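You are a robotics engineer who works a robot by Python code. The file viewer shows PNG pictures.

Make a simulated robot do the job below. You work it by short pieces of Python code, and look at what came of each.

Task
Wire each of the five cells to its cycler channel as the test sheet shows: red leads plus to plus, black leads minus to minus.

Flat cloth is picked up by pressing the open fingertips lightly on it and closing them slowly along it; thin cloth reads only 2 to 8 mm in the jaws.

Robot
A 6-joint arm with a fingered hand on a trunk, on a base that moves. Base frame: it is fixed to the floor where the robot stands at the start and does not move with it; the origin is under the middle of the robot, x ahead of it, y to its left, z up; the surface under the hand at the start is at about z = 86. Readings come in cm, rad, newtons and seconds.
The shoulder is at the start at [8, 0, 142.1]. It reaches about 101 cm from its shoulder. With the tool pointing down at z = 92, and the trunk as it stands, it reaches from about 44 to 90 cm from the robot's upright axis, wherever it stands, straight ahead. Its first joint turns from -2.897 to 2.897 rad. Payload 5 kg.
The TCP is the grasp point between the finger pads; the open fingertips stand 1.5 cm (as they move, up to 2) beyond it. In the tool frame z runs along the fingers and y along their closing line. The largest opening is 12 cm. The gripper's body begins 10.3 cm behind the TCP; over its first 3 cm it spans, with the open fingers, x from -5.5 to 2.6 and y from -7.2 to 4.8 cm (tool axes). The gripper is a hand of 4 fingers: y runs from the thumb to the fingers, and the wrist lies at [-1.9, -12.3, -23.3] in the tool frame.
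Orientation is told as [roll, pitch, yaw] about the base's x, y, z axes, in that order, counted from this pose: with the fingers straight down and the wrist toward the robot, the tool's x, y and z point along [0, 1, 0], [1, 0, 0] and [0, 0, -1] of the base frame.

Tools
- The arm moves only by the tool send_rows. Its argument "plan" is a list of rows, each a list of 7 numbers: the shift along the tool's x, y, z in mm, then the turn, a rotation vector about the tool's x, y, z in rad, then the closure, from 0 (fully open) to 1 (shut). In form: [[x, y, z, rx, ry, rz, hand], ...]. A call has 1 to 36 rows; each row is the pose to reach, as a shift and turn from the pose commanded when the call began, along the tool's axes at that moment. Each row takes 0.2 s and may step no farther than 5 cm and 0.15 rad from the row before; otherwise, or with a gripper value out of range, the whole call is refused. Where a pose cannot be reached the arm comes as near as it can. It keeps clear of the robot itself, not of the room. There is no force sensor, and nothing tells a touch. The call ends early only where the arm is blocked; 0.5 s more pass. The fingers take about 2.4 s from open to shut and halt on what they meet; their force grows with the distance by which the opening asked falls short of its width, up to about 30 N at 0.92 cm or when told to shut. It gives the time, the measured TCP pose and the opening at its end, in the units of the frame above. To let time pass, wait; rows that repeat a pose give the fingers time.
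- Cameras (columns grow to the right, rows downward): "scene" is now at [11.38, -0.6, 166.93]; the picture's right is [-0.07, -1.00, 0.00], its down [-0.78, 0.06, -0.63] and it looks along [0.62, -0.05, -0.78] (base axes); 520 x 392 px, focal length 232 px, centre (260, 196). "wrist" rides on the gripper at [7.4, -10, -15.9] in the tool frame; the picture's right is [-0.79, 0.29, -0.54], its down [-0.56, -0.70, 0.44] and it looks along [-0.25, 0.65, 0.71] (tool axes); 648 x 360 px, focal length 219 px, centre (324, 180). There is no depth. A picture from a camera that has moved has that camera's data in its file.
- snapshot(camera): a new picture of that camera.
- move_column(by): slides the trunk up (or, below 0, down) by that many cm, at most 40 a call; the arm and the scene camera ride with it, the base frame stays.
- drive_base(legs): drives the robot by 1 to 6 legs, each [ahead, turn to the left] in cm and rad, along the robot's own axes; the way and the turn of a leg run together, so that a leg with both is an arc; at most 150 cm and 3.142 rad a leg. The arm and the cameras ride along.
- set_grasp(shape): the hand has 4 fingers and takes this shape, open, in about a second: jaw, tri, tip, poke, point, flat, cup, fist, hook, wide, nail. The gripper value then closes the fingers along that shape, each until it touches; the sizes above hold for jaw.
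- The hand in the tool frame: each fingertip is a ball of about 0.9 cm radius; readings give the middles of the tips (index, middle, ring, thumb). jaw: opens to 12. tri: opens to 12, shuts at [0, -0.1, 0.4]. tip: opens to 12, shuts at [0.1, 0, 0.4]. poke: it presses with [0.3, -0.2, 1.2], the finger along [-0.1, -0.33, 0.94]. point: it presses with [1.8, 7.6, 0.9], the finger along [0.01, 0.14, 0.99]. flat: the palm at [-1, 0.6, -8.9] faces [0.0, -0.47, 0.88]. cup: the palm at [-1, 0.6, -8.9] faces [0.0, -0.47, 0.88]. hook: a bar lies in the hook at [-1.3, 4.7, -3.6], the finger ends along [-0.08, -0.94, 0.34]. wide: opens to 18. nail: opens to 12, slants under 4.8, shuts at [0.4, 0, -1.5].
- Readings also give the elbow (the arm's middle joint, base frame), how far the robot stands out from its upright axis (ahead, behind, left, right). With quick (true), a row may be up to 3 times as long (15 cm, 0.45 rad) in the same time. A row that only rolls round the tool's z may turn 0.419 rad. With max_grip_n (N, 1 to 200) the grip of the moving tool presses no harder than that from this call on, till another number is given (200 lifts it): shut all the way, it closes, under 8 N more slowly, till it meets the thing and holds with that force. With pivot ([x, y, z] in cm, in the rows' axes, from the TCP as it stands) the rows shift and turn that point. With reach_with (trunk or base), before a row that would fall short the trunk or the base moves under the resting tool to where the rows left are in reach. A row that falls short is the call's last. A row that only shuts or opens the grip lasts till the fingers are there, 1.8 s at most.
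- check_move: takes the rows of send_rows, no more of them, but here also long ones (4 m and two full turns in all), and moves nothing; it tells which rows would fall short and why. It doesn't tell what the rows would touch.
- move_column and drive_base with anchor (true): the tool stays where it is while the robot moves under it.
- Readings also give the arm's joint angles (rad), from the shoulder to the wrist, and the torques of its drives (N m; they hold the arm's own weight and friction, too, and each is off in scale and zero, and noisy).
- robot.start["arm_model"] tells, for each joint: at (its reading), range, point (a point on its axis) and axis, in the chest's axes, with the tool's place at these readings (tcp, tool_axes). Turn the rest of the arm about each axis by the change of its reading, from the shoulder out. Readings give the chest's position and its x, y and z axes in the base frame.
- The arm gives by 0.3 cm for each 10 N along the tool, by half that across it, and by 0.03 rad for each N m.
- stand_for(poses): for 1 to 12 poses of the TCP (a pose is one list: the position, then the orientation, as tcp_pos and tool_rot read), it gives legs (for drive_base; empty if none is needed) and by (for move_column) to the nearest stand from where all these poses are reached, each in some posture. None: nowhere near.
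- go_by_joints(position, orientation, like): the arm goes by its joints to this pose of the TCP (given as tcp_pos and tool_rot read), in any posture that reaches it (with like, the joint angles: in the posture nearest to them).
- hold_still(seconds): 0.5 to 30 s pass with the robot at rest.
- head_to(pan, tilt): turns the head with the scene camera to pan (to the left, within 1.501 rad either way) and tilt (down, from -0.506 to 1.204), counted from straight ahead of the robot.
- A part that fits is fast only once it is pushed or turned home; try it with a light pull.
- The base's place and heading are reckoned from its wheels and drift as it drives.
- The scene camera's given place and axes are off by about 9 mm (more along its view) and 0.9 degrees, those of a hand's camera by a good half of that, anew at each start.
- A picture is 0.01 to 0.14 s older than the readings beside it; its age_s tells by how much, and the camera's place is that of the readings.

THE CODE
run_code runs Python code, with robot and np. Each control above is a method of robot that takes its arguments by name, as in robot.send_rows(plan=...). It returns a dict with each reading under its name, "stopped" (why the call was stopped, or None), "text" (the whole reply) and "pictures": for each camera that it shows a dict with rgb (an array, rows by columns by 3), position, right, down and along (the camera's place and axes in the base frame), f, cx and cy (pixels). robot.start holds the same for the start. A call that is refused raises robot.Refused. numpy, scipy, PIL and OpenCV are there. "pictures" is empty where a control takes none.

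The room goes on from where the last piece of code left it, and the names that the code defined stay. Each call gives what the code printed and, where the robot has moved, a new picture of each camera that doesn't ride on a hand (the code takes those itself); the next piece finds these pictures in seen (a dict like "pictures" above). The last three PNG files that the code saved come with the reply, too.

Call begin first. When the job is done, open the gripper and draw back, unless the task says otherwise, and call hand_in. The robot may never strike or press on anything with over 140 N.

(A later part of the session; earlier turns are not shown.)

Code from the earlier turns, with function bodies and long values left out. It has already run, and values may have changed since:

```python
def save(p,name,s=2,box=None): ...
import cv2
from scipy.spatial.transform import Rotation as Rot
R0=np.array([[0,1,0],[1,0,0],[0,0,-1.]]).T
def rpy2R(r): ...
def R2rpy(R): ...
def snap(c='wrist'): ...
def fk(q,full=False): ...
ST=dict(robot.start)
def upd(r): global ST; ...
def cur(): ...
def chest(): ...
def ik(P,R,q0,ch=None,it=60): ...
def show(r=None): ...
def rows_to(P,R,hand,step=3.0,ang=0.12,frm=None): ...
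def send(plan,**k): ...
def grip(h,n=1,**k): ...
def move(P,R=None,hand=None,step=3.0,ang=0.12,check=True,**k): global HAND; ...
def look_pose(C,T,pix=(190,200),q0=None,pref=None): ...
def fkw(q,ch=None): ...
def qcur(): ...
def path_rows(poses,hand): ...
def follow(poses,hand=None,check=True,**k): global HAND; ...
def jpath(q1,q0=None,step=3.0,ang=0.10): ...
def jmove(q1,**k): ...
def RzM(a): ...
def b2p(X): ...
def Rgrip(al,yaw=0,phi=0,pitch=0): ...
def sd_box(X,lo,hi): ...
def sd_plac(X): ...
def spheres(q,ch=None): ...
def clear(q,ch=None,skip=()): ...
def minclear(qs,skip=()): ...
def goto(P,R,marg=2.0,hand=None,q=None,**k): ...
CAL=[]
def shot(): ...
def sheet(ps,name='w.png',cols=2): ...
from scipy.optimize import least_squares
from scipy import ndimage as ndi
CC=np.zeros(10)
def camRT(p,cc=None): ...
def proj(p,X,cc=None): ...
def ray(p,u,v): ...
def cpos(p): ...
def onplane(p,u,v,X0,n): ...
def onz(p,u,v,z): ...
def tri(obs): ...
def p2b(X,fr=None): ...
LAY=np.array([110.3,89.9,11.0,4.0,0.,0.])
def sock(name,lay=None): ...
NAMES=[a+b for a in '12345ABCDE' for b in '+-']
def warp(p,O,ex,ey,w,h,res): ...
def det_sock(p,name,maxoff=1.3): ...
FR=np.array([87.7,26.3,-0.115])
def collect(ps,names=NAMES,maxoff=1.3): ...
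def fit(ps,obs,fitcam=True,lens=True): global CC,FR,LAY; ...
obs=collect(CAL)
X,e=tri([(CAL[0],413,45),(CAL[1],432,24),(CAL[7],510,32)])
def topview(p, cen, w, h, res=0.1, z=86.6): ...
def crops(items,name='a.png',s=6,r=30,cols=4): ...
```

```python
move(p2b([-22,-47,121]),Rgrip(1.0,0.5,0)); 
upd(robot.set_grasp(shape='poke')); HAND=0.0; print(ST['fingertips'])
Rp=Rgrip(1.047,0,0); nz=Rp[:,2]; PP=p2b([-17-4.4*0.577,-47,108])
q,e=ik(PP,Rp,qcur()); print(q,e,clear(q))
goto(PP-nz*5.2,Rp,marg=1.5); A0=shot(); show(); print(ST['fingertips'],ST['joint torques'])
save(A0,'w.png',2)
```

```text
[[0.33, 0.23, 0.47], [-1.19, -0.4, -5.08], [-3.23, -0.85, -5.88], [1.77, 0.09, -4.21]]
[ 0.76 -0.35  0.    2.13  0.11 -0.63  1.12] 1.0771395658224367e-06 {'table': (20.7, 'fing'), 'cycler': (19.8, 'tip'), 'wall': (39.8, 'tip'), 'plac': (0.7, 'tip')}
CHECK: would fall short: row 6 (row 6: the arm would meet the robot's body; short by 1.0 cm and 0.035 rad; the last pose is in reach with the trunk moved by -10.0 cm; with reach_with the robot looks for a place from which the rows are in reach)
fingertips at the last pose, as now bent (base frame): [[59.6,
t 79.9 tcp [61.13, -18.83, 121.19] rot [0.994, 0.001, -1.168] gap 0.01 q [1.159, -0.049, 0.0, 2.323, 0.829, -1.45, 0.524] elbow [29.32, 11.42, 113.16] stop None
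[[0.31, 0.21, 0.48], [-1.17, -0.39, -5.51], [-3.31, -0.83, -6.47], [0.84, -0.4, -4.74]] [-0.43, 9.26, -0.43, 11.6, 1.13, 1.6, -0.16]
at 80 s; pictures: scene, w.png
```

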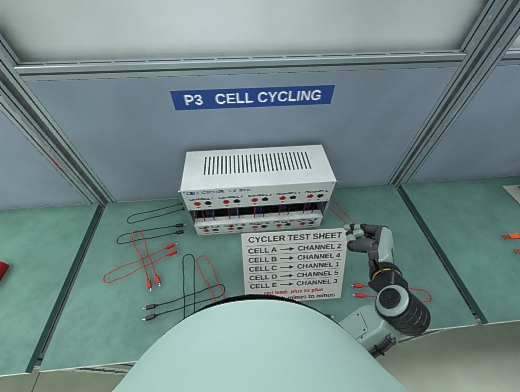

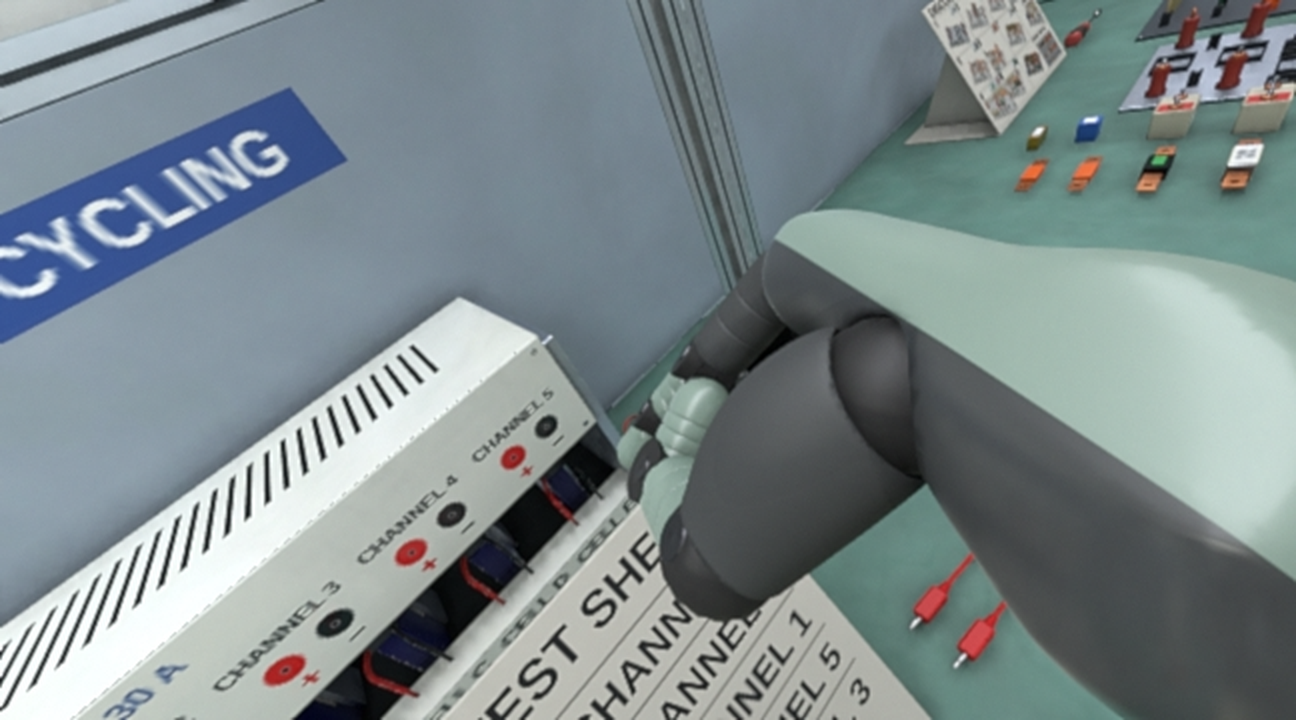

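```python
Rp=Rgrip(0.65,0,0); nin=RzM(FR[2])@np.array([0.866,0,-0.5])
tipc=Rp@np.array([0.31,0.21,0.48])
def poke_pose(d): return PP+nin*(d-0.9)-tipc
r=goto(poke_pose(-3),Rp,marg=1.0); show()
if r is not None:
    B0=snap('scene'); A0=shot(); print(ST['fingertips'][0],ST['joint torques'])
    for d in [-1.2,-0.6,-0.3,0,0.2,0.4]:
        r=move(poke_pose(d),Rp,step=0.5); upd(robot.hold_still(seconds=0.5))
        print(d,'lag',round((cur()[0]-poke_pose(d))@nin,2),ST['fingertips'][0],ST['joint torques'])
        if r['stopped'] or abs(ST['fingertips'][0][2]-0.48)>0.2: break
    B1=snap('scene'); A1=shot()
    sheet([A0,A1],'w.png',1)
    sheet([cv2.resize(b['rgb'][200:320,220:400],None,fx=4,fy=4,interpolation=cv2.INTER_CUBIC) for b in (B0,B1)],'a.png')
```

```text
t 81.8 tcp [59.64, -18.42, 110.09] rot [0.654, 0.007, -1.661] gap 0.01 q [0.717, -0.253, 0.0, 2.354, -0.12, -1.229, 1.044] elbow [24.17, 18.21, 113.86] stop None
[0.49, -0.1, 0.32] [0.4, 5.61, -1.16, 12.71, -0.25, 1.8, -0.14]
-1.2 lag -0.09 [0.49, -0.1, 0.32] [-1.16, 5.78, -0.49, 13.74, -0.3, 1.72, -0.1]
-0.6 lag 0.13 [0.49, -0.1, 0.32] [-0.17, 6.5, -1.59, 14.26, -0.34, 1.69, -0.12]
-0.3 lag -0.11 [0.49, -0.1, 0.32] [-0.36, 7.24, -0.29, 12.99, -0.43, 1.78, -0.28]
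0 lag 0.16 [0.49, -0.1, 0.32] [-0.71, 5.89, -0.52, 12.66, -0.18, 1.74, -0.1]
0.2 lag -0.05 [0.49, -0.1, 0.32] [0.34, 6.12, -0.99, 14.01, -0.31, 1.78, -0.32]
0.4 lag 0.02 [0.37, 0.09, 0.41] [0.36, 7.25, -1.13, 12.84, -0.09, 1.77, -0.18]
at 91 s; pictures: scene, w.png, a.png
```

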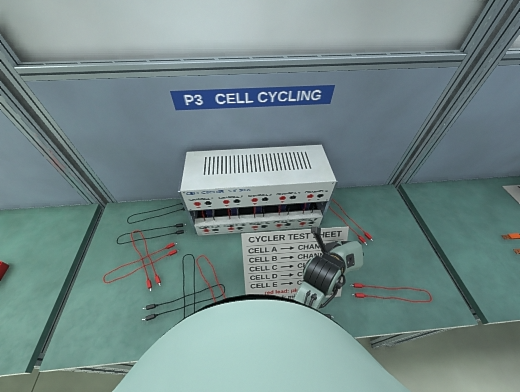

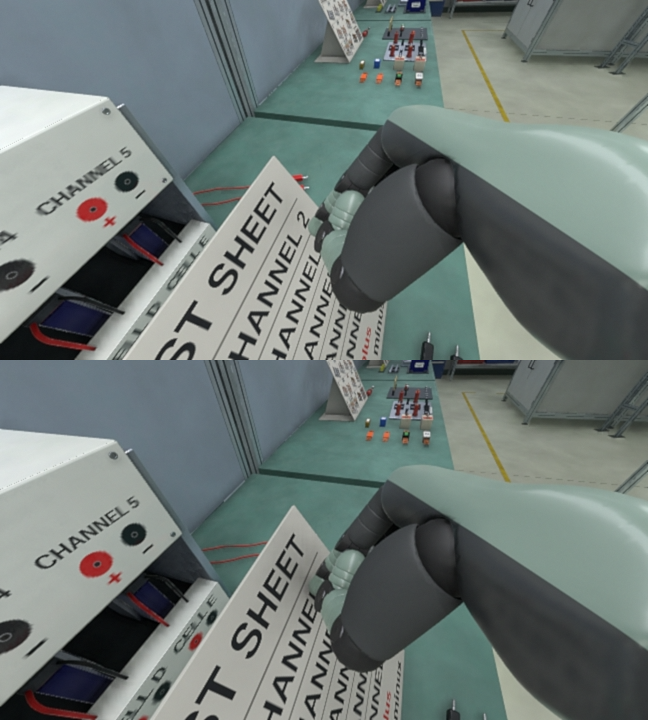

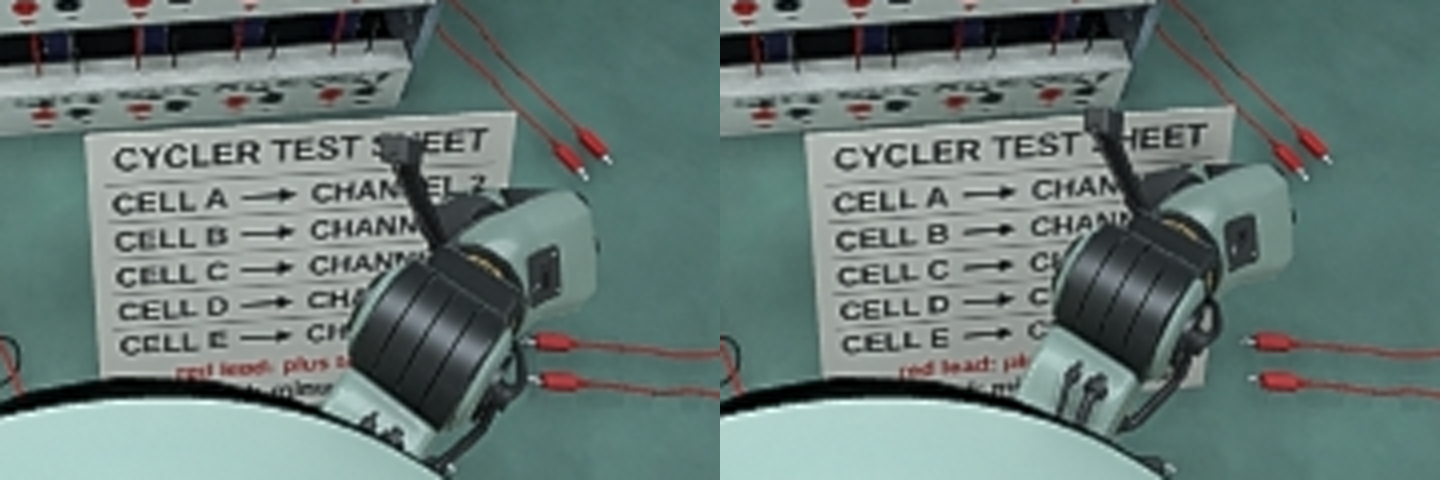

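```python
move(poke_pose(-3),Rp,step=1); move(p2b([-22,-47,119]),Rgrip(0.8,0.3,0))
upd(robot.set_grasp(shape='nail')); HAND=1.0; grip(1.0,2)
goto(p2b([-14,-58,122]),Rgrip(0.7,0.8,0),marg=2); show()
A2=shot()
upd(robot.head_to(pan=-0.85,tilt=0.8)); S2=snap('scene')
save(S2,'s.png',2.5); save(A2,'w.png',2)
```

```text
t 101.9 tcp [67.95, -30.53, 122.06] rot [0.7, 0.003, -0.868] gap 6.99 q [1.058, 0.449, 0.0, 1.847, 0.74, -1.665, 0.26] elbow [36.63, -6.57, 118.97] stop None
at 105 s; pictures: scene, s.png, w.png
```

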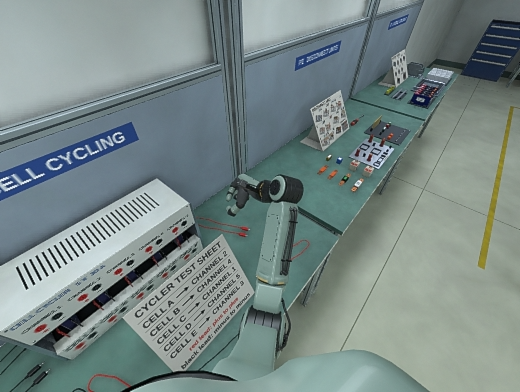

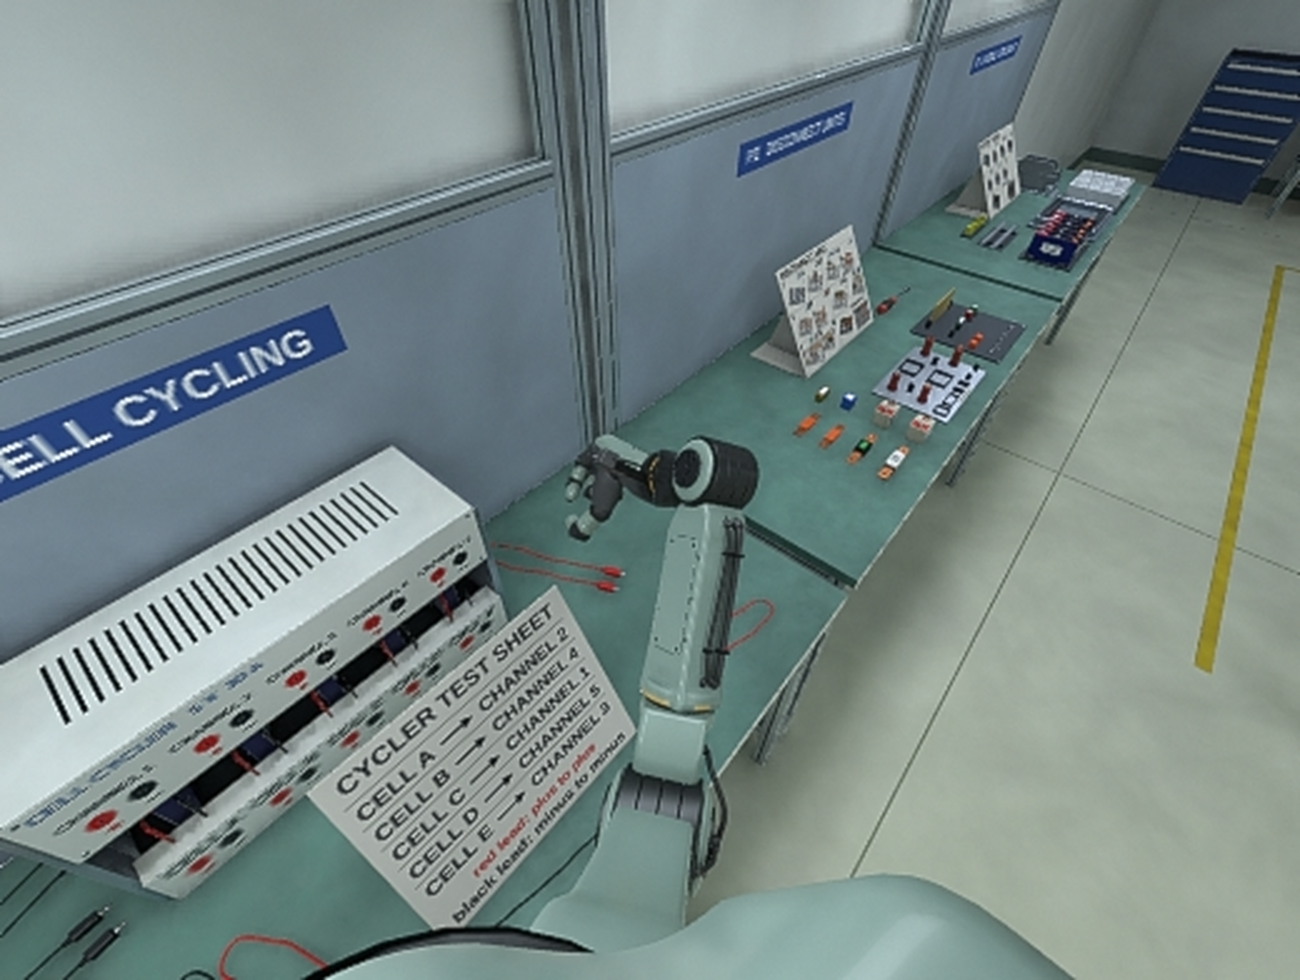

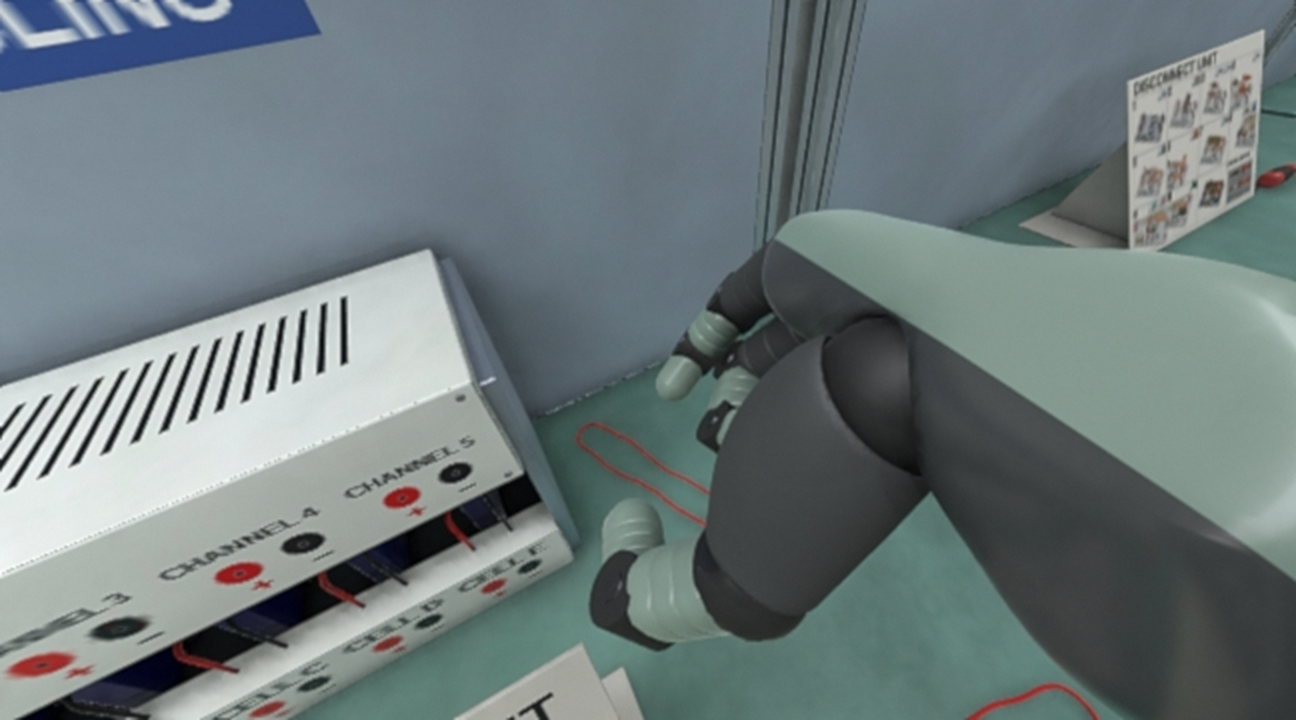

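```python
print(HAND,ST['shape'],ST['finger_gap'],ST['fingertips'])
for h in (0.0,0.5,0.8,1.0):
    grip(h,2); print(h,ST['finger_gap'],ST['fingertips'])
for n,(u,v) in dict(orange=(808,425),orange2=(885,472),seamF=(853,588),seam=(750,530),plug1=(610,571),plug2=(607,587),loop=(770,603),sign=(808,378),signfoot=(751,356)).items():
    print(n,b2p(onz(S2,u/2.5,v/2.5,86.3)))
print('TR',b2p(onz(A2,582/2,645/2,112.4)),'foot',b2p(onz(A2,622/2,667/2,86.3)))
print('wall',b2p(onz(A2,600/2,392/2,86)), 'loop',b2p(onz(A2,585/2,425/2,86.2)))
```

```text
1.0 nail 2.79 [[0.57, 1.19, -1.54], [-1.17, -0.39, -5.51], [-3.35, -0.82, -6.52], [0.23, -3.67, -1.25]]
0.0 11.3 [[-0.05, 6.73, 0.35], [-1.08, -0.39, -5.62], [-3.35, -0.82, -6.52], [-0.04, -7.05, 0.27]]
0.5 6.05 [[0.13, 3.69, -0.38], [-1.12, -0.51, -5.67], [-3.32, -0.76, -6.52], [0.16, -3.84, -0.73]]
0.8 2.43 [[0.47, 2.07, -1.52], [-1.16, -0.42, -5.43], [-3.26, -0.77, -6.56], [0.3, -2.16, -1.71]]
1.0 0.01 [[0.56, 0.49, -1.51], [-1.16, -0.5, -5.74], [-3.33, -0.81, -6.75], [0.24, -0.95, -1.69]]
orange [ -14.1  -136.97   86.3 ]
orange2 [ -36.21 -133.38   86.3 ]
seamF [-45.25 -98.99  86.3 ]
seam [-22.   -98.49  86.3 ]
plug1 [ -6.68 -71.75  86.3 ]
plug2 [ -8.82 -68.6   86.3 ]
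loop [-34.82 -85.77  86.3 ]
sign [  -3.97 -154.97   86.3 ]
signfoot [  14.09 -154.03   86.3 ]
TR [-16.32 -52.11 112.4 ] foot [-12.31 -52.15  86.3 ]
wall [ 22.39 -64.69  86.  ] loop [ 17.47 -60.14  86.2 ]
at 114 s; pictures: scene
```

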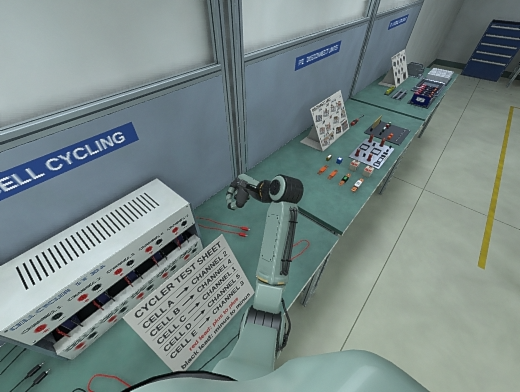

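```python
def stance(u,v,h,z=None):
    c=p2b([u,v,ST['chest position'][2] if z is None else z]); return c,RzM(FR[2]+h)
def Rplac(yaw=0,tilt=0.5236): return RzM(FR[2]+yaw)@Rot.from_euler('y',tilt).as_matrix()@R0
ch=stance(-76,-72,0.0)
for P,yaw in [([-18.3,-33,110],0),([-18.3,-33,116],0),([-16,-60,116],-0.6),([-3,-90,116],-1.57),([-3,-90,110],-1.57)]:
    q,e=ik(p2b(P),Rplac(yaw),[0,1,0,1,0,-1.8,0],ch); print(P,q,round(e,4),clear(q,ch))
def base_p():
    x,y,h=ST['robot x, y, heading']; return np.r_[b2p([x,y,0])[:2],h-FR[2]]
print(base_p())
```

```text
[-18.3, -33, 110] [-0.63  0.73  0.    1.25 -0.08 -1.88  0.6 ] 0.0 {'table': (23.4, 'fing'), 'cycler': (9.4, 'hand'), 'wall': (29.4, 'hand'), 'plac': (-0.9, 'tip')}
[-18.3, -33, 116] [-0.63  0.79  0.    1.32 -0.08 -2.01  0.59] 0.0038 {'table': (29.4, 'fing'), 'cycler': (10.7, 'fing'), 'wall': (29.3, 'hand'), 'plac': (2.9, 'fing')}
[-16, -60, 116] [-0.19  0.58  0.    1.77 -0.11 -2.01  0.71] 0.329 {'table': (29.6, 'upper'), 'cycler': (9.5, 'fing'), 'wall': (23.6, 'fing'), 'plac': (9.6, 'fing')}
[-3, -90, 116] [ 0.29  0.87  0.    1.16 -0.13 -1.99  1.22] 0.0 {'table': (29.4, 'fing'), 'cycler': (34.5, 'fing'), 'wall': (13.0, 'cam'), 'plac': (32.7, 'upper')}
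[-3, -90, 110] [ 0.29  0.82  0.    1.08 -0.12 -1.86  1.24] 0.0 {'table': (23.4, 'fing'), 'cycler': (33.9, 'fing'), 'wall': (13.0, 'cam'), 'plac': (32.3, 'upper')}
[-65.49 -17.73  -0.02]
at 114 s; pictures: none, as the robot has not moved
```

```python
for bu,bv in [(-79,-70),(-81,-72),(-80,-76)]:
  ch=stance(bu,bv,0.0,156); print(bu,bv)
  for P,yaw in [([-18.3,-33,110],0),([-18.3,-33,113.5],0),([-16,-55,113.5],0),([-14,-72,113.5],-0.4),([-10,-85,113.5],-1.1),([-4,-90,113.5],-1.57),([-4,-90,110],-1.57)]:
    q,e=ik(p2b(P),Rplac(yaw,0.48),[0,1,0,1,0,-1.8,0],ch); print('  ',P,q,round(e,4))
```

```text
-79 -70
   [-18.3, -33, 110] [-0.59  0.73  0.    1.2  -0.09 -1.79  0.56] 0.0
   [-18.3, -33, 113.5] [-0.59  0.76  0.    1.25 -0.1  -1.87  0.55] 0.0
   [-16, -55, 113.5] [-0.23  0.59  0.    1.56 -0.04 -1.99  0.21] 0.0
   [-14, -72, 113.5] [ 0.07  0.59  0.    1.57 -0.06 -2.    0.3 ] 0.0
   [-10, -85, 113.5] [ 0.26  0.71  0.    1.35 -0.13 -1.94  0.79] 0.0
   [-4, -90, 113.5] [ 0.3   0.9   0.    0.96 -0.16 -1.81  1.23] 0.0
   [-4, -90, 110] [ 0.3   0.88  0.    0.89 -0.16 -1.72  1.25] 0.0
-81 -72
   [-18.3, -33, 110] [-0.6   0.81  0.    1.03 -0.09 -1.71  0.58] 0.0
   [-18.3, -33, 113.5] [-0.6   0.83  0.    1.09 -0.1  -1.79  0.57] 0.0
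   [-16, -55, 113.5] [-0.26  0.65  0.    1.46 -0.05 -1.95  0.24] 0.0
   [-14, -72, 113.5] [ 0.03  0.63  0.    1.49 -0.06 -1.96  0.34] 0.0001
   [-10, -85, 113.5] [ 0.22  0.74  0.    1.27 -0.14 -1.91  0.83] 0.0
   [-4, -90, 113.5] [ 0.26  0.95  0.    0.85 -0.16 -1.76  1.28] 0.0
   [-4, -90, 110] [ 0.26  0.94  0.    0.78 -0.16 -1.67  1.29] 0.0
-80 -76
   [-18.3, -33, 110] [-0.65  0.86  0.    0.93 -0.1  -1.66  0.64] 0.0
   [-18.3, -33, 113.5] [-0.65  0.88  0.    1.   -0.1  -1.75  0.63] 0.0
   [-16, -55, 113.5] [-0.33  0.65  0.    1.45 -0.06 -1.94  0.3 ] 0.0
   [-14, -72, 113.5] [-0.04  0.61  0.    1.53 -0.08 -1.99  0.4 ] 0.0
   [-10, -85, 113.5] [ 0.16  0.7   0.    1.36 -0.14 -1.96  0.88] 0.0
   [-4, -90, 113.5] [ 0.21  0.88  0.    1.   -0.17 -1.84  1.32] 0.0
   [-4, -90, 110] [ 0.21  0.87  0.    0.93 -0.17 -1.76  1.33] 0.0
at 114 s; pictures: none, as the robot has not moved
```

```python
QN=np.array([0.3,0.35,0,2.15,0,-1.5,0.6])
print(minclear(jpath(QN)),fkw(QN)[0]); jmove(QN)
upd(robot.move_column(by=1.8))
def drive_to(u,v,h,back=None):
    b=base_p(); legs=[]
    d=np.array([u,v])-b[:2]; L=np.linalg.norm(d); a=np.arctan2(d[1],d[0])
    if L>1:
        if back is None: back=abs(a)>np.pi/2+0.05
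        if back: a=(a+2*np.pi)%(2*np.pi)-np.pi; L=-L
        legs+=[[0,float(a-b[2])],[float(L),0]]
    else: a=b[2]
    legs.append([0,float(h-a)])
    r=upd(robot.drive_base(legs=legs)); print(legs,r['stopped'],base_p())
upd(robot.drive_base(legs=[[-15.5,0]])); drive_to(-81,-71,0,back=False)
upd(robot.head_to(pan=0.15,tilt=0.85)); show(); S3=snap('scene'); save(S3,'s.png',2.5)
```

```text
{'table': (24.7, 'upper'), 'cycler': (7.4, 'tip'), 'wall': (15.5, 'fing'), 'plac': (10.0, 'fing')} [ 86.47  -7.9  126.03]
[[0, -1.5521128415944487], [53.65778150874418, 0], [0, 1.5748439605697926]] None [-82.42 -71.02   0.02]
t 133.1 tcp [65.47, -57.11, 127.73] rot [0.51, -0.233, -0.869] gap 0.01 q [0.298, 0.351, 0.0, 2.154, -0.003, -1.504, 0.602] elbow [23.02, -44.24, 118.85] stop None
at 133 s; pictures: scene, s.png
```

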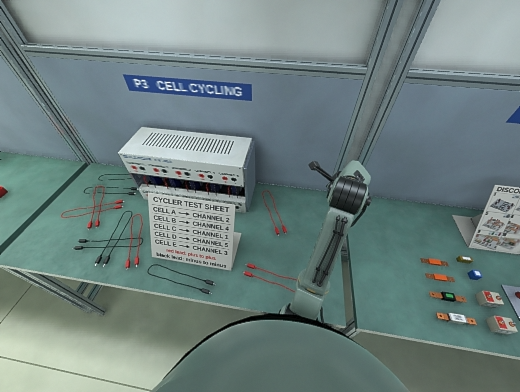

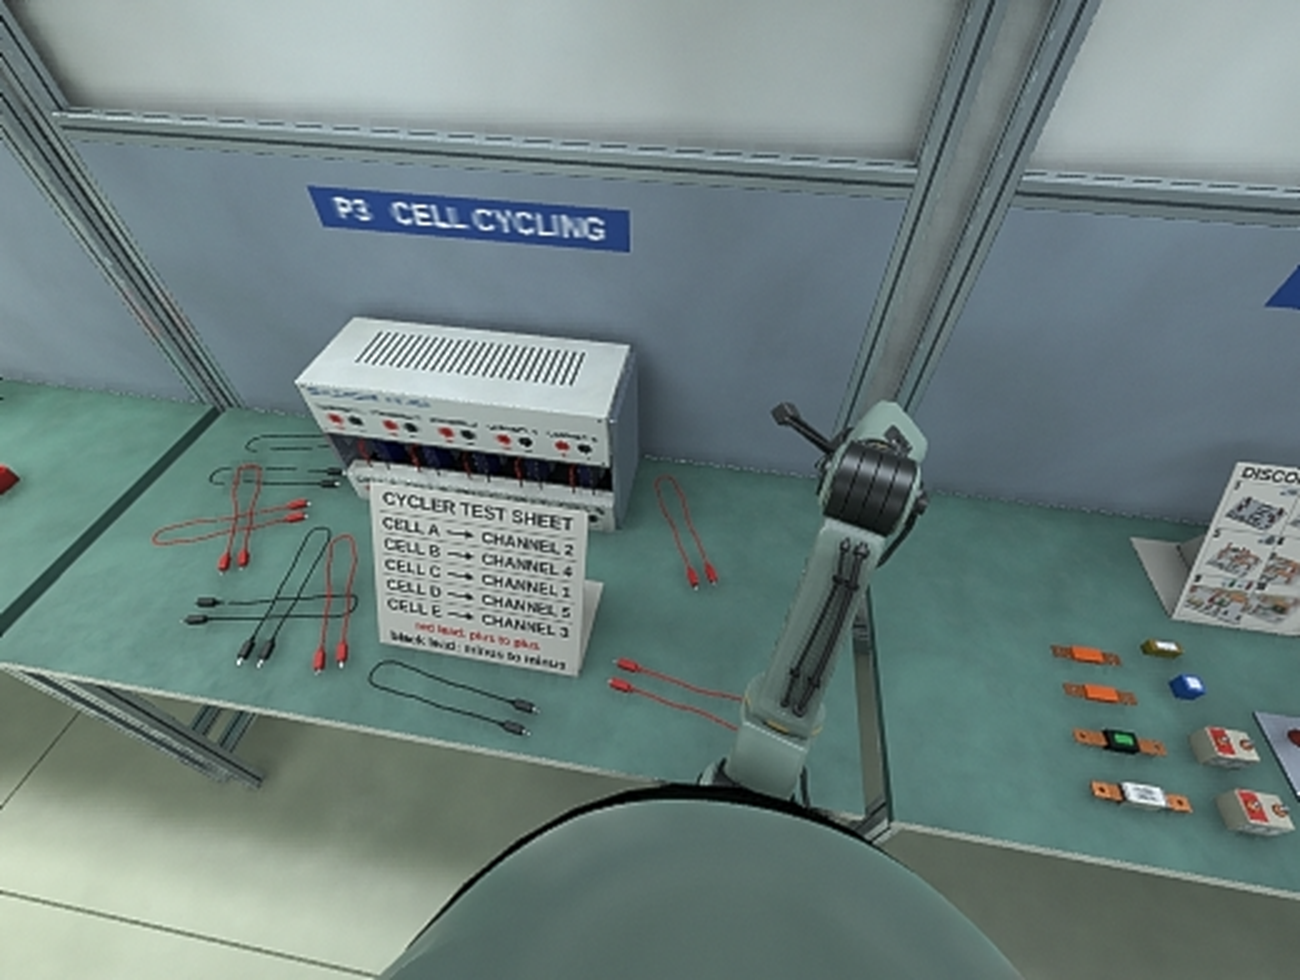

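```python
LAY=np.array([109.66,90.16,10.8,4.0,0,0])
def coarse(ps,rng=5):
    global FR
    S=np.array([sock(n) for n in NAMES]); isr=np.array([n[1]=='+' for n in NAMES]); best=(-1e9,None)
    maps=[]
    for p in ps:
        im=p['rgb'].astype(np.float32); red=cv2.GaussianBlur(np.clip((im[...,0]-im[...,1])/100,0,1),(0,0),1.5)
        g=im[...,1]; dark=np.clip((cv2.GaussianBlur(g,(0,0),8)-cv2.GaussianBlur(g,(0,0),1.5))/80,0,1)*(1-red); maps.append((red,dark))
    for da in (-0.03,-0.015,0,0.015,0.03):
      for dx in np.arange(-rng,rng+.1,0.5):
        for dy in np.arange(-rng,rng+.1,0.5):
            mid=p2b([0,-23,0]); o=mid-RzM(FR[2]+da)@[0,-23,0]
            fr=np.array([o[0]+dx,o[1]+dy,FR[2]+da]); X=p2b(S,fr); sc=0
            for p,(red,dark) in zip(ps,maps):
                uv=np.round(proj(p,X)).astype(int); ok=(uv[:,0]>=0)&(uv[:,0]<red.shape[1])&(uv[:,1]>=0)&(uv[:,1]<red.shape[0])
                sc+=red[uv[ok&isr,1],uv[ok&isr,0]].sum()+0.5*dark[uv[ok&~isr,1],uv[ok&~isr,0]].sum()
            sc-=0.01*(dx*dx+dy*dy)
            if sc>best[0]: best=(sc,fr)
    print('coarse',round(best[0],1),best[1]-FR); FR=best[1]
def reloc(ps,do_coarse=True,quiet=False):
    global FR
    f0=FR.copy()
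    if do_coarse: coarse(ps)
    for it in range(2):
        obs=collect(ps)
        if len(obs)<3: print('too few sockets',len(obs)); FR=f0; return False
        fa=FR.copy()
        def res(x):
            dp=x[3:].reshape(-1,6); o=[]
            for i,n,uv,*_ in obs:
                c=CC.copy(); c[:6]+=dp[i]; o+=list((proj(ps[i],p2b(sock(n),x[:3]),c)-uv)/0.2)
            return np.r_[o,(dp/[.0015,.0015,.0015,.05,.05,.05]).ravel(),(x[2]-fa[2])/0.02]
        s=least_squares(res,np.r_[FR,np.zeros(6*len(ps))],loss='soft_l1',x_scale='jac'); FR=s.x[:3].copy()
    e=s.fun[:2*len(obs)]*0.2
    if not quiet: print('reloc n',len(obs),'rms',np.sqrt((e**2).mean()).round(2),'dFR',np.round(FR-f0,3).tolist())
    return True
goto(p2b([-16,-45,122]),Rgrip(0.7,1.2,-0.1),marg=4); L1=shot()
goto(p2b([-22,-33,120]),Rplac(0,0.05),marg=4); L2=shot(); show()
reloc([L1,L2]); sheet([L1,L2],'w.png',2); save(L2,'a.png',2)
```

```text
t 140.1 tcp [62.3, -4.98, 120.28] rot [0.002, 0.056, -0.092] gap 0.01 q [-0.705, 0.606, 0.0, 1.689, -0.382, -1.808, 0.531] elbow [28.33, -22.27, 124.57] stop None
coarse 20.0 [-0.84  1.53  0.01]
reloc n 33 rms 0.06 dFR [-0.828, 1.114, 0.005]
at 140 s; pictures: scene, w.png, a.png
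```

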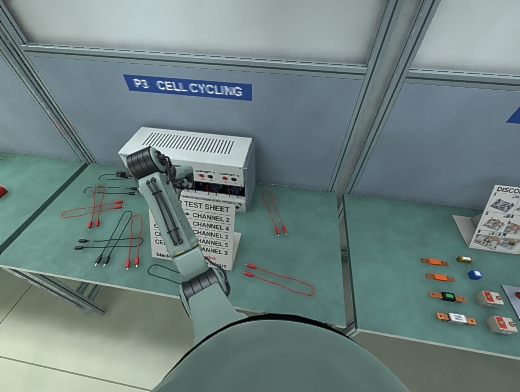

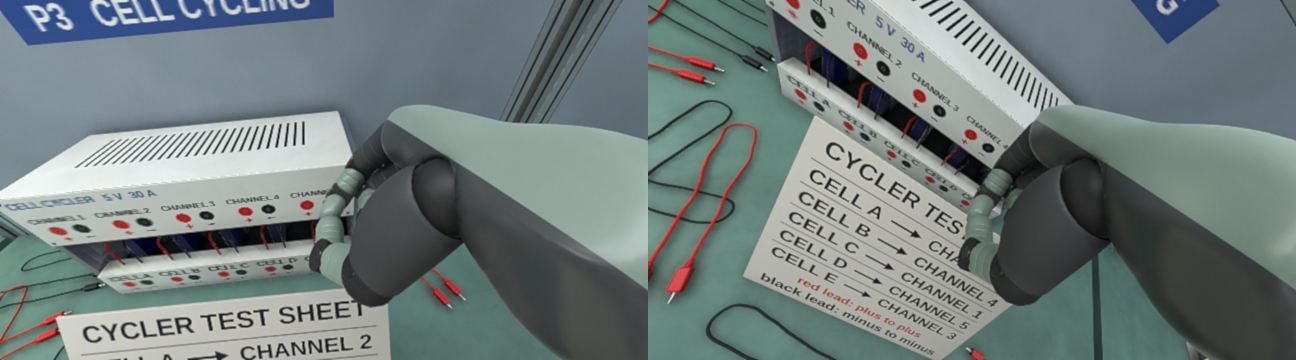

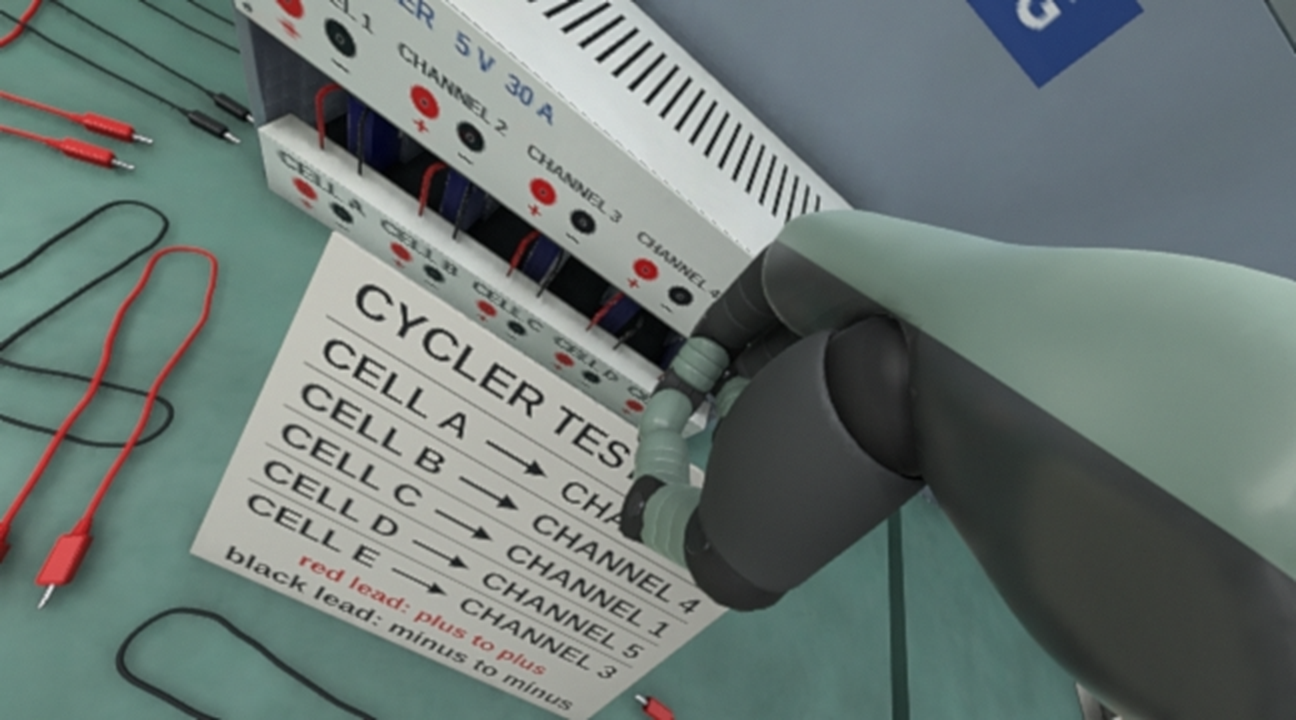

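```python
X,e=tri([(L1,57,316),(L2,333/2,233/2)]); print('TL',b2p(X),e)
print('TL',b2p(onz(L2,333/2,233/2,112.4)),'BL',b2p(onz(L2,190/2,551/2,86.3)),'BR',b2p(onz(L2,580/2,724/2,86.3)), 'TRedge',b2p(onz(L1,345,289,112.4)))
upd(robot.set_grasp(shape='jaw')); HAND=0.5; grip(0.5,2); print(ST['fingertips'])
Rg=Rplac(0.0,0.50); zt=Rg[:,2]
TOP=p2b([-16.6,-33.2,112.4])
r=move(TOP-zt*4.0,Rg); show(); 
G1=shot(); save(G1,'w.png',2)
```

```text
TL [-16.1  -16.18 112.91] [array([-0.1,  0.8]), array([ 0.4, -0.7])]
TL [-15.89 -15.96 112.4 ] BL [-31.03 -15.8   86.3 ] BR [-31.53 -52.2   86.3 ] TRedge [-16.28 -47.49 112.4 ]
[[0.82, 3.95, 0.42], [-1.42, 3.91, 0.47], [-3.5, 4.05, -0.03], [0.04, -3.97, 0.42]]
t 146.7 tcp [69.03, -4.84, 115.81] rot [0.001, 0.505, -0.09] gap 5.95 q [-0.545, 0.977, 0.0, 0.881, -0.075, -1.737, 0.529] elbow [39.17, -21.83, 136.25] stop None
at 147 s; pictures: scene, w.png
```

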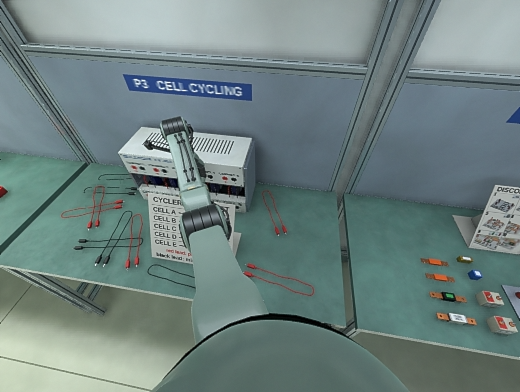

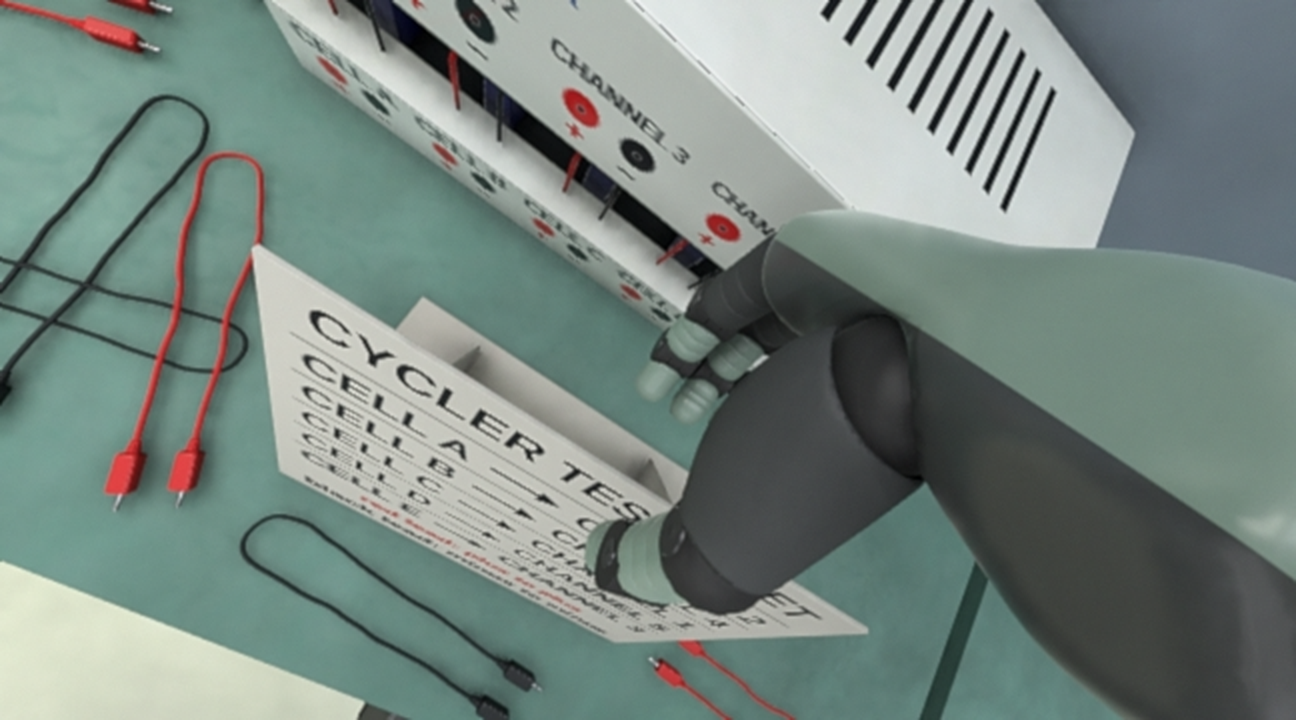

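```python
TL,e=tri([(L1,57,316),(L2,333/2,233/2),(G1,252/2,250/2)]); print('TL',b2p(TL),e)
TR=onz(G1,868/2,631/2,TL[2]); print('TR',b2p(TR))
BL,e=tri([(L2,190/2,551/2),(G1,281/2,470/2)]); print('BL',b2p(BL),e)
PLAC_HOME=dict(TL=b2p(TL),TR=b2p(TR))
ed=b2p(TL)-b2p(TR); yaw=np.arctan2(-ed[0],ed[1]); tilt=np.arctan2(b2p(TL)[0]-b2p(BL)[0],TL[2]-BL[2]); print(yaw,tilt)
Rg=Rplac(yaw,0.51); zt=Rg[:,2]
TOP=(TL+TR)/2+Rg[:,1]*0.15+Rg[:,0]*0.5
move(TOP-zt*3,Rg); move(TOP+zt*2.8,Rg,step=1.5); show()
GP0=(b2p(TOP+zt*2.8),yaw,0.51)
tq0=ST['joint torques']
HAND=0.85; grip(0.85,1); HAND=1.0; grip(1.0,3,max_grip_n=25); print(ST['finger_gap'],ST['fingertips'])
G2=shot()
P,R=cur(); move(P+[0,0,1.5],Rg,step=0.5); G3=shot(); show(); print(ST['finger_gap'],ST['fingertips'],tq0,ST['joint torques'])
sheet([G2,G3],'w.png',2)
```

```text
TL [-16.02 -16.08 112.79] [array([0.6, 0.5]), array([ 0.1, -1. ]), array([-0.4,  0.4])]
TR [-16.21 -52.08 112.79]
BL [-31.03 -15.8   86.19] [array([0.2, 0.1]), array([-0.2, -0.1])]
-0.005298742120185875 0.5137514353422291
t 149.1 tcp [66.2, -4.82, 110.38] rot [-0.002, 0.506, -0.097] gap 5.95 q [-0.562, 0.855, 0.0, 0.965, -0.077, -1.703, 0.559] elbow [36.56, -22.16, 131.99] stop None
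0.0 [[0.64, 0.71, 0.48], [-1.4, 0.7, 0.44], [-3.47, 0.62, -0.04], [0.15, -0.89, 0.38]]
t 155.0 tcp [66.31, -4.9, 111.89] rot [-0.009, 0.509, -0.099] gap 0.0 q [-0.562, 0.871, 0.0, 0.981, -0.08, -1.74, 0.555] elbow [36.52, -22.09, 132.69] stop None
0.0 [[0.64, 0.71, 0.48], [-1.45, 0.73, 0.36], [-3.45, 0.52, -0.03], [0.15, -0.89, 0.38]] [-0.23, 24.32, -0.76, 12.83, -0.19, 0.51, -0.2] [-0.61, 25.26, 0.1, 12.33, 0.08, 0.39, -0.2]
at 155 s; pictures: scene, w.png
```

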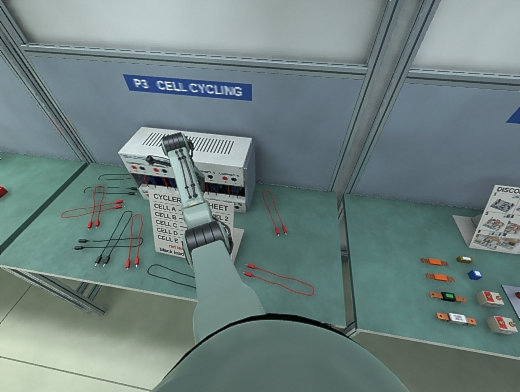

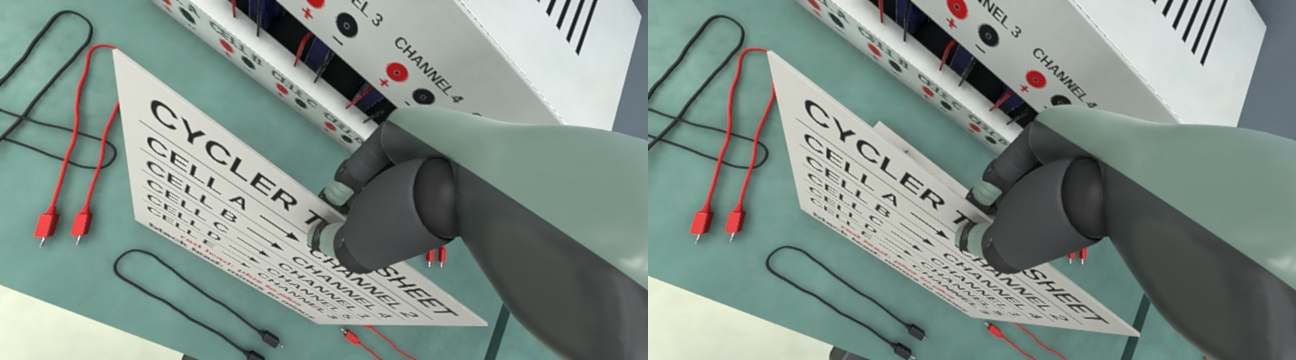

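```python
P=p2b(GP0[0]); Rg2=Rplac(yaw,0.38)
move(P+[0,0,5.0]+RzM(FR[2])@[-1,0,0],Rg2,step=0.6,ang=0.03); upd(robot.hold_still(seconds=1.0)); G4=shot(); show(); print(ST['finger_gap'],ST['fingertips'],ST['joint torques'])
save(G4,'w.png',2); S=snap('scene'); save(S,'s.png',5,(120,150,300,310))
```

```text
t 158.1 tcp [65.34, -5.05, 115.31] rot [-0.001, 0.385, -0.098] gap 0.0 q [-0.595, 0.785, 0.0, 1.251, -0.152, -1.819, 0.555] elbow [34.44, -22.31, 129.61] stop None
0.0 [[0.86, 0.81, 0.51], [-1.39, 0.74, 0.5], [-3.45, 0.52, -0.03], [0.15, -0.89, 0.38]] [-0.67, 25.5, -0.56, 14.11, -0.2, 0.59, -0.17]
at 158 s; pictures: scene, w.png, s.png
```

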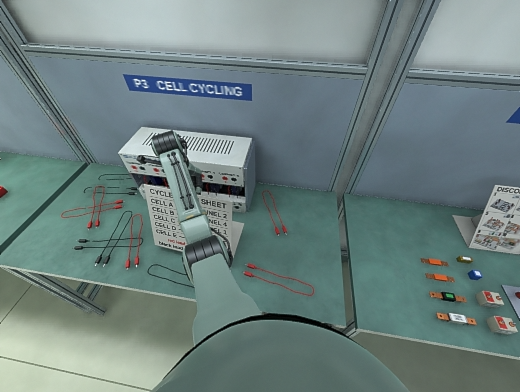

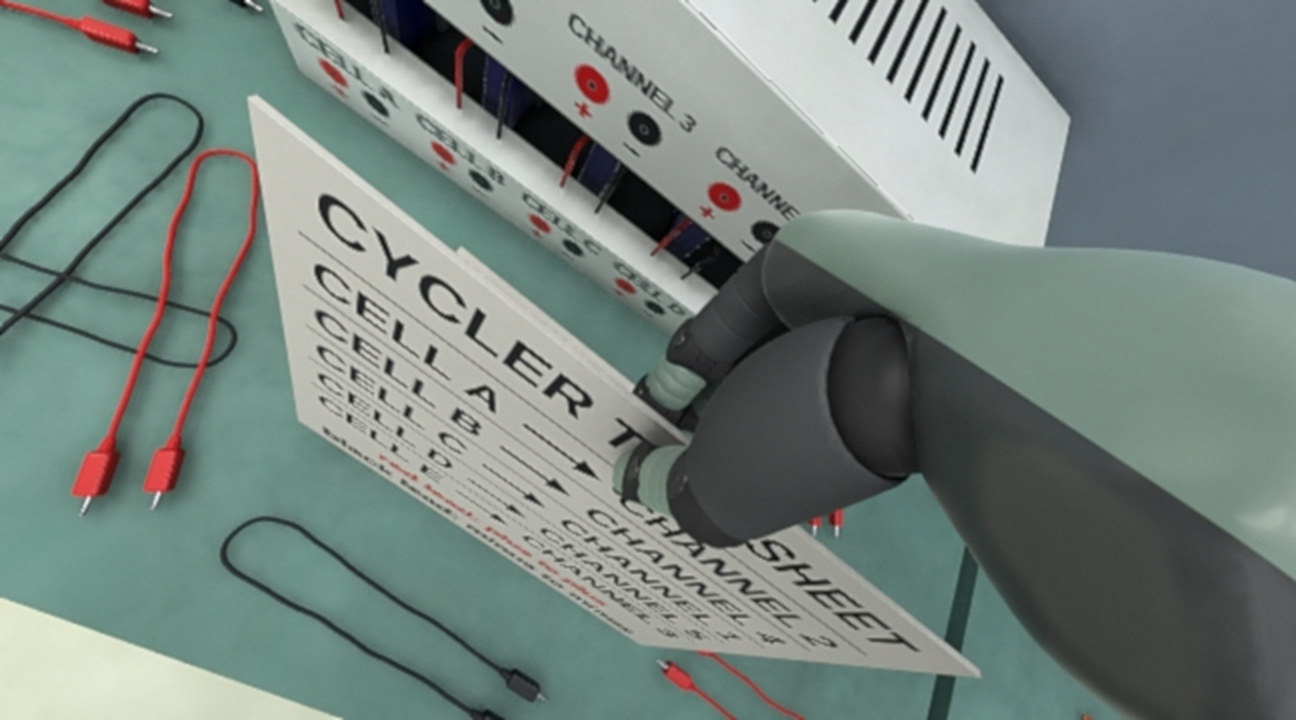

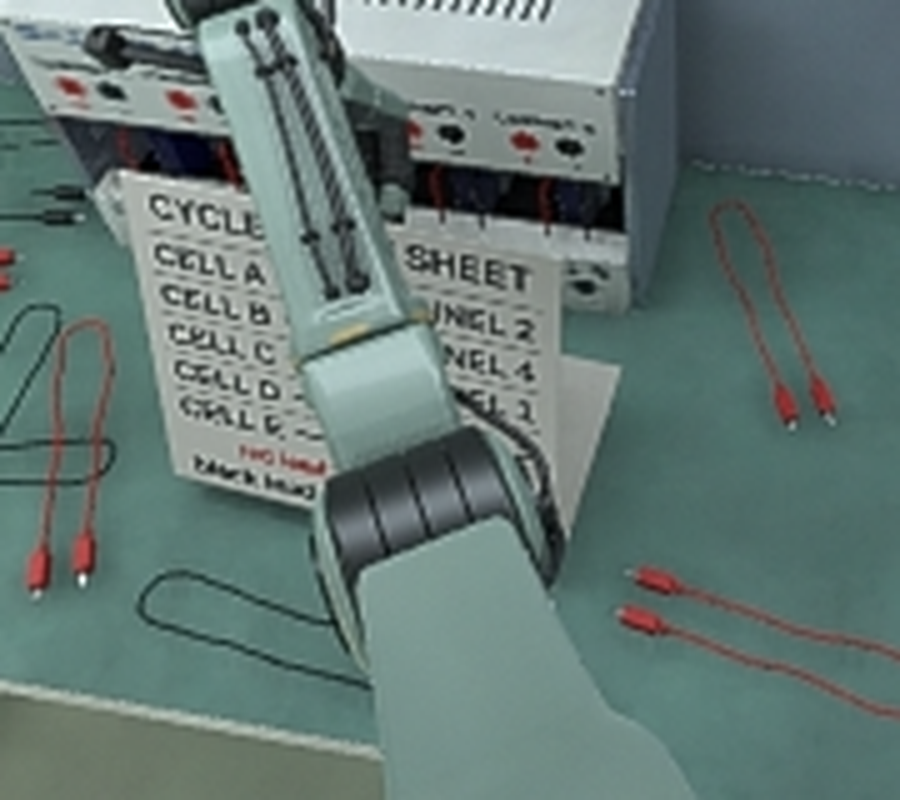

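```python
PL=np.array([[-16.02,-16.05,112.79],[-16.02,-52.05,112.79],[-31.03,-16.05,86.2],[-31.03,-52.05,86.2],[-11.8,-16.05,86.1],[-11.8,-52.05,86.1]]); PLc=np.array([-17.4,-34,110.3])
def plac_fit(p,uv,idx=(0,1,2,3),x0=None):
    def X(x): return p2b((PL-PLc)@Rot.from_rotvec(x[:3]).as_matrix().T+PLc+x[3:])
    s=least_squares(lambda x:(proj(p,X(x)[list(idx)])-np.array(uv)).ravel(),np.zeros(6) if x0 is None else x0); print('fit',s.x,np.abs(s.fun).max().round(1)); return X(s.x)
X4=plac_fit(G4,np.array([[248,96],[981,678],[298,420],[641,645]])/2-0.25); print(b2p(X4))
P,R=cur(); PLT=(X4-P)@R
WP=[([-18.4,-34,116],0),([-18,-55,116],0),([-17,-72,116],-0.2),([-13,-83,116],-0.8),([-8,-88,116],-1.3),([-5,-90,116],-1.55)]
q=qcur()
for Pp,y_ in WP:
    Rr=Rplac(y_,0.38); q,e=ik(p2b(Pp),Rr,q); print(Pp,q,round(e,4)); print('     ',b2p(p2b(Pp)+PLT@Rr.T)[2:].round(0).tolist())
```

```text
fit [-0.04 -0.16 -0.1  -1.25 -0.05  5.08] 1.8
[[-15.88 -16.22 117.55]
 [-19.52 -52.02 118.58]
 [-26.36 -15.97  88.88]
 [-30.01 -51.77  89.9 ]
 [ -7.46 -17.81  91.92]
 [-11.11 -53.61  92.95]]
[-18.4, -34, 116] [-0.59  0.78  0.    1.27 -0.15 -1.83  0.54] 0.0
      [[-26.0, -16.0, 90.0], [-30.0, -52.0, 91.0], [-8.0, -18.0, 93.0], [-11.0, -54.0, 94.0]]
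[-18, -55, 116] [-0.26  0.59  0.    1.66 -0.08 -1.99  0.23] 0.0
      [[-26.0, -37.0, 90.0], [-29.0, -73.0, 91.0], [-7.0, -39.0, 93.0], [-11.0, -75.0, 94.0]]
[-17, -72, 116] [ 0.04  0.56  0.    1.7  -0.05 -2.    0.14] 0.0
      [[-21.0, -53.0, 90.0], [-32.0, -87.0, 91.0], [-3.0, -58.0, 93.0], [-14.0, -93.0, 94.0]]
[-13, -83, 116] [ 0.19  0.66  0.    1.51 -0.16 -1.95  0.53] 0.0
      [[-6.0, -65.0, 90.0], [-34.0, -87.0, 91.0], [6.0, -80.0, 93.0], [-22.0, -102.0, 94.0]]
[-8, -88, 116] [ 0.23  0.82  0.    1.21 -0.25 -1.89  0.98] 0.0
      [[7.0, -75.0, 90.0], [-28.0, -82.0, 91.0], [10.0, -94.0, 93.0], [-25.0, -100.0, 94.0]]
[-5, -90, 116] [ 0.24  0.94  0.    0.97 -0.27 -1.83  1.24] 0.0
      [[13.0, -82.0, 90.0], [-23.0, -79.0, 91.0], [11.0, -101.0, 93.0], [-25.0, -98.0, 94.0]]
at 158 s; pictures: none, as the robot has not moved
```

```python
def lin(wps,step=2.0,ang=0.06):
    out=[]; p0,Rr=cur()
    for P,R in wps:
        P=np.array(P,float); rv=Rot.from_matrix(Rr.T@R).as_rotvec(); n=int(max(1,np.ceil(np.linalg.norm(P-p0)/step),np.ceil(np.linalg.norm(rv)/ang)))
        out+=[(p0+(P-p0)*k/n,Rr@Rot.from_rotvec(rv*k/n).as_matrix()) for k in range(1,n+1)]; p0,Rr=P,R
    return out
WP=[([-18.4,-36,115.8],0.05),([-18,-55,115.8],0.05),([-17,-72,115.8],0.0),([-14,-81,115.8],-0.6),([-8,-86,115.8],-1.2),([-4.5,-86.3,115.8],-1.47)]
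r=follow(lin([(p2b(a),Rplac(b,0.37)) for a,b in WP],step=1.5,ang=0.05)); upd(robot.hold_still(seconds=1.0)); show()
G5=shot(); save(G5,'w.png',2); upd(robot.head_to(pan=-0.1,tilt=0.85))
```

```text
t 171.9 tcp [74.5, -58.62, 115.86] rot [-0.004, 0.367, -1.557] gap 0.0 q [0.18, 0.92, 0.0, 0.997, -0.278, -1.829, 1.208] elbow [40.35, -47.06, 133.83] stop None
at 174 s; pictures: scene, w.png
```

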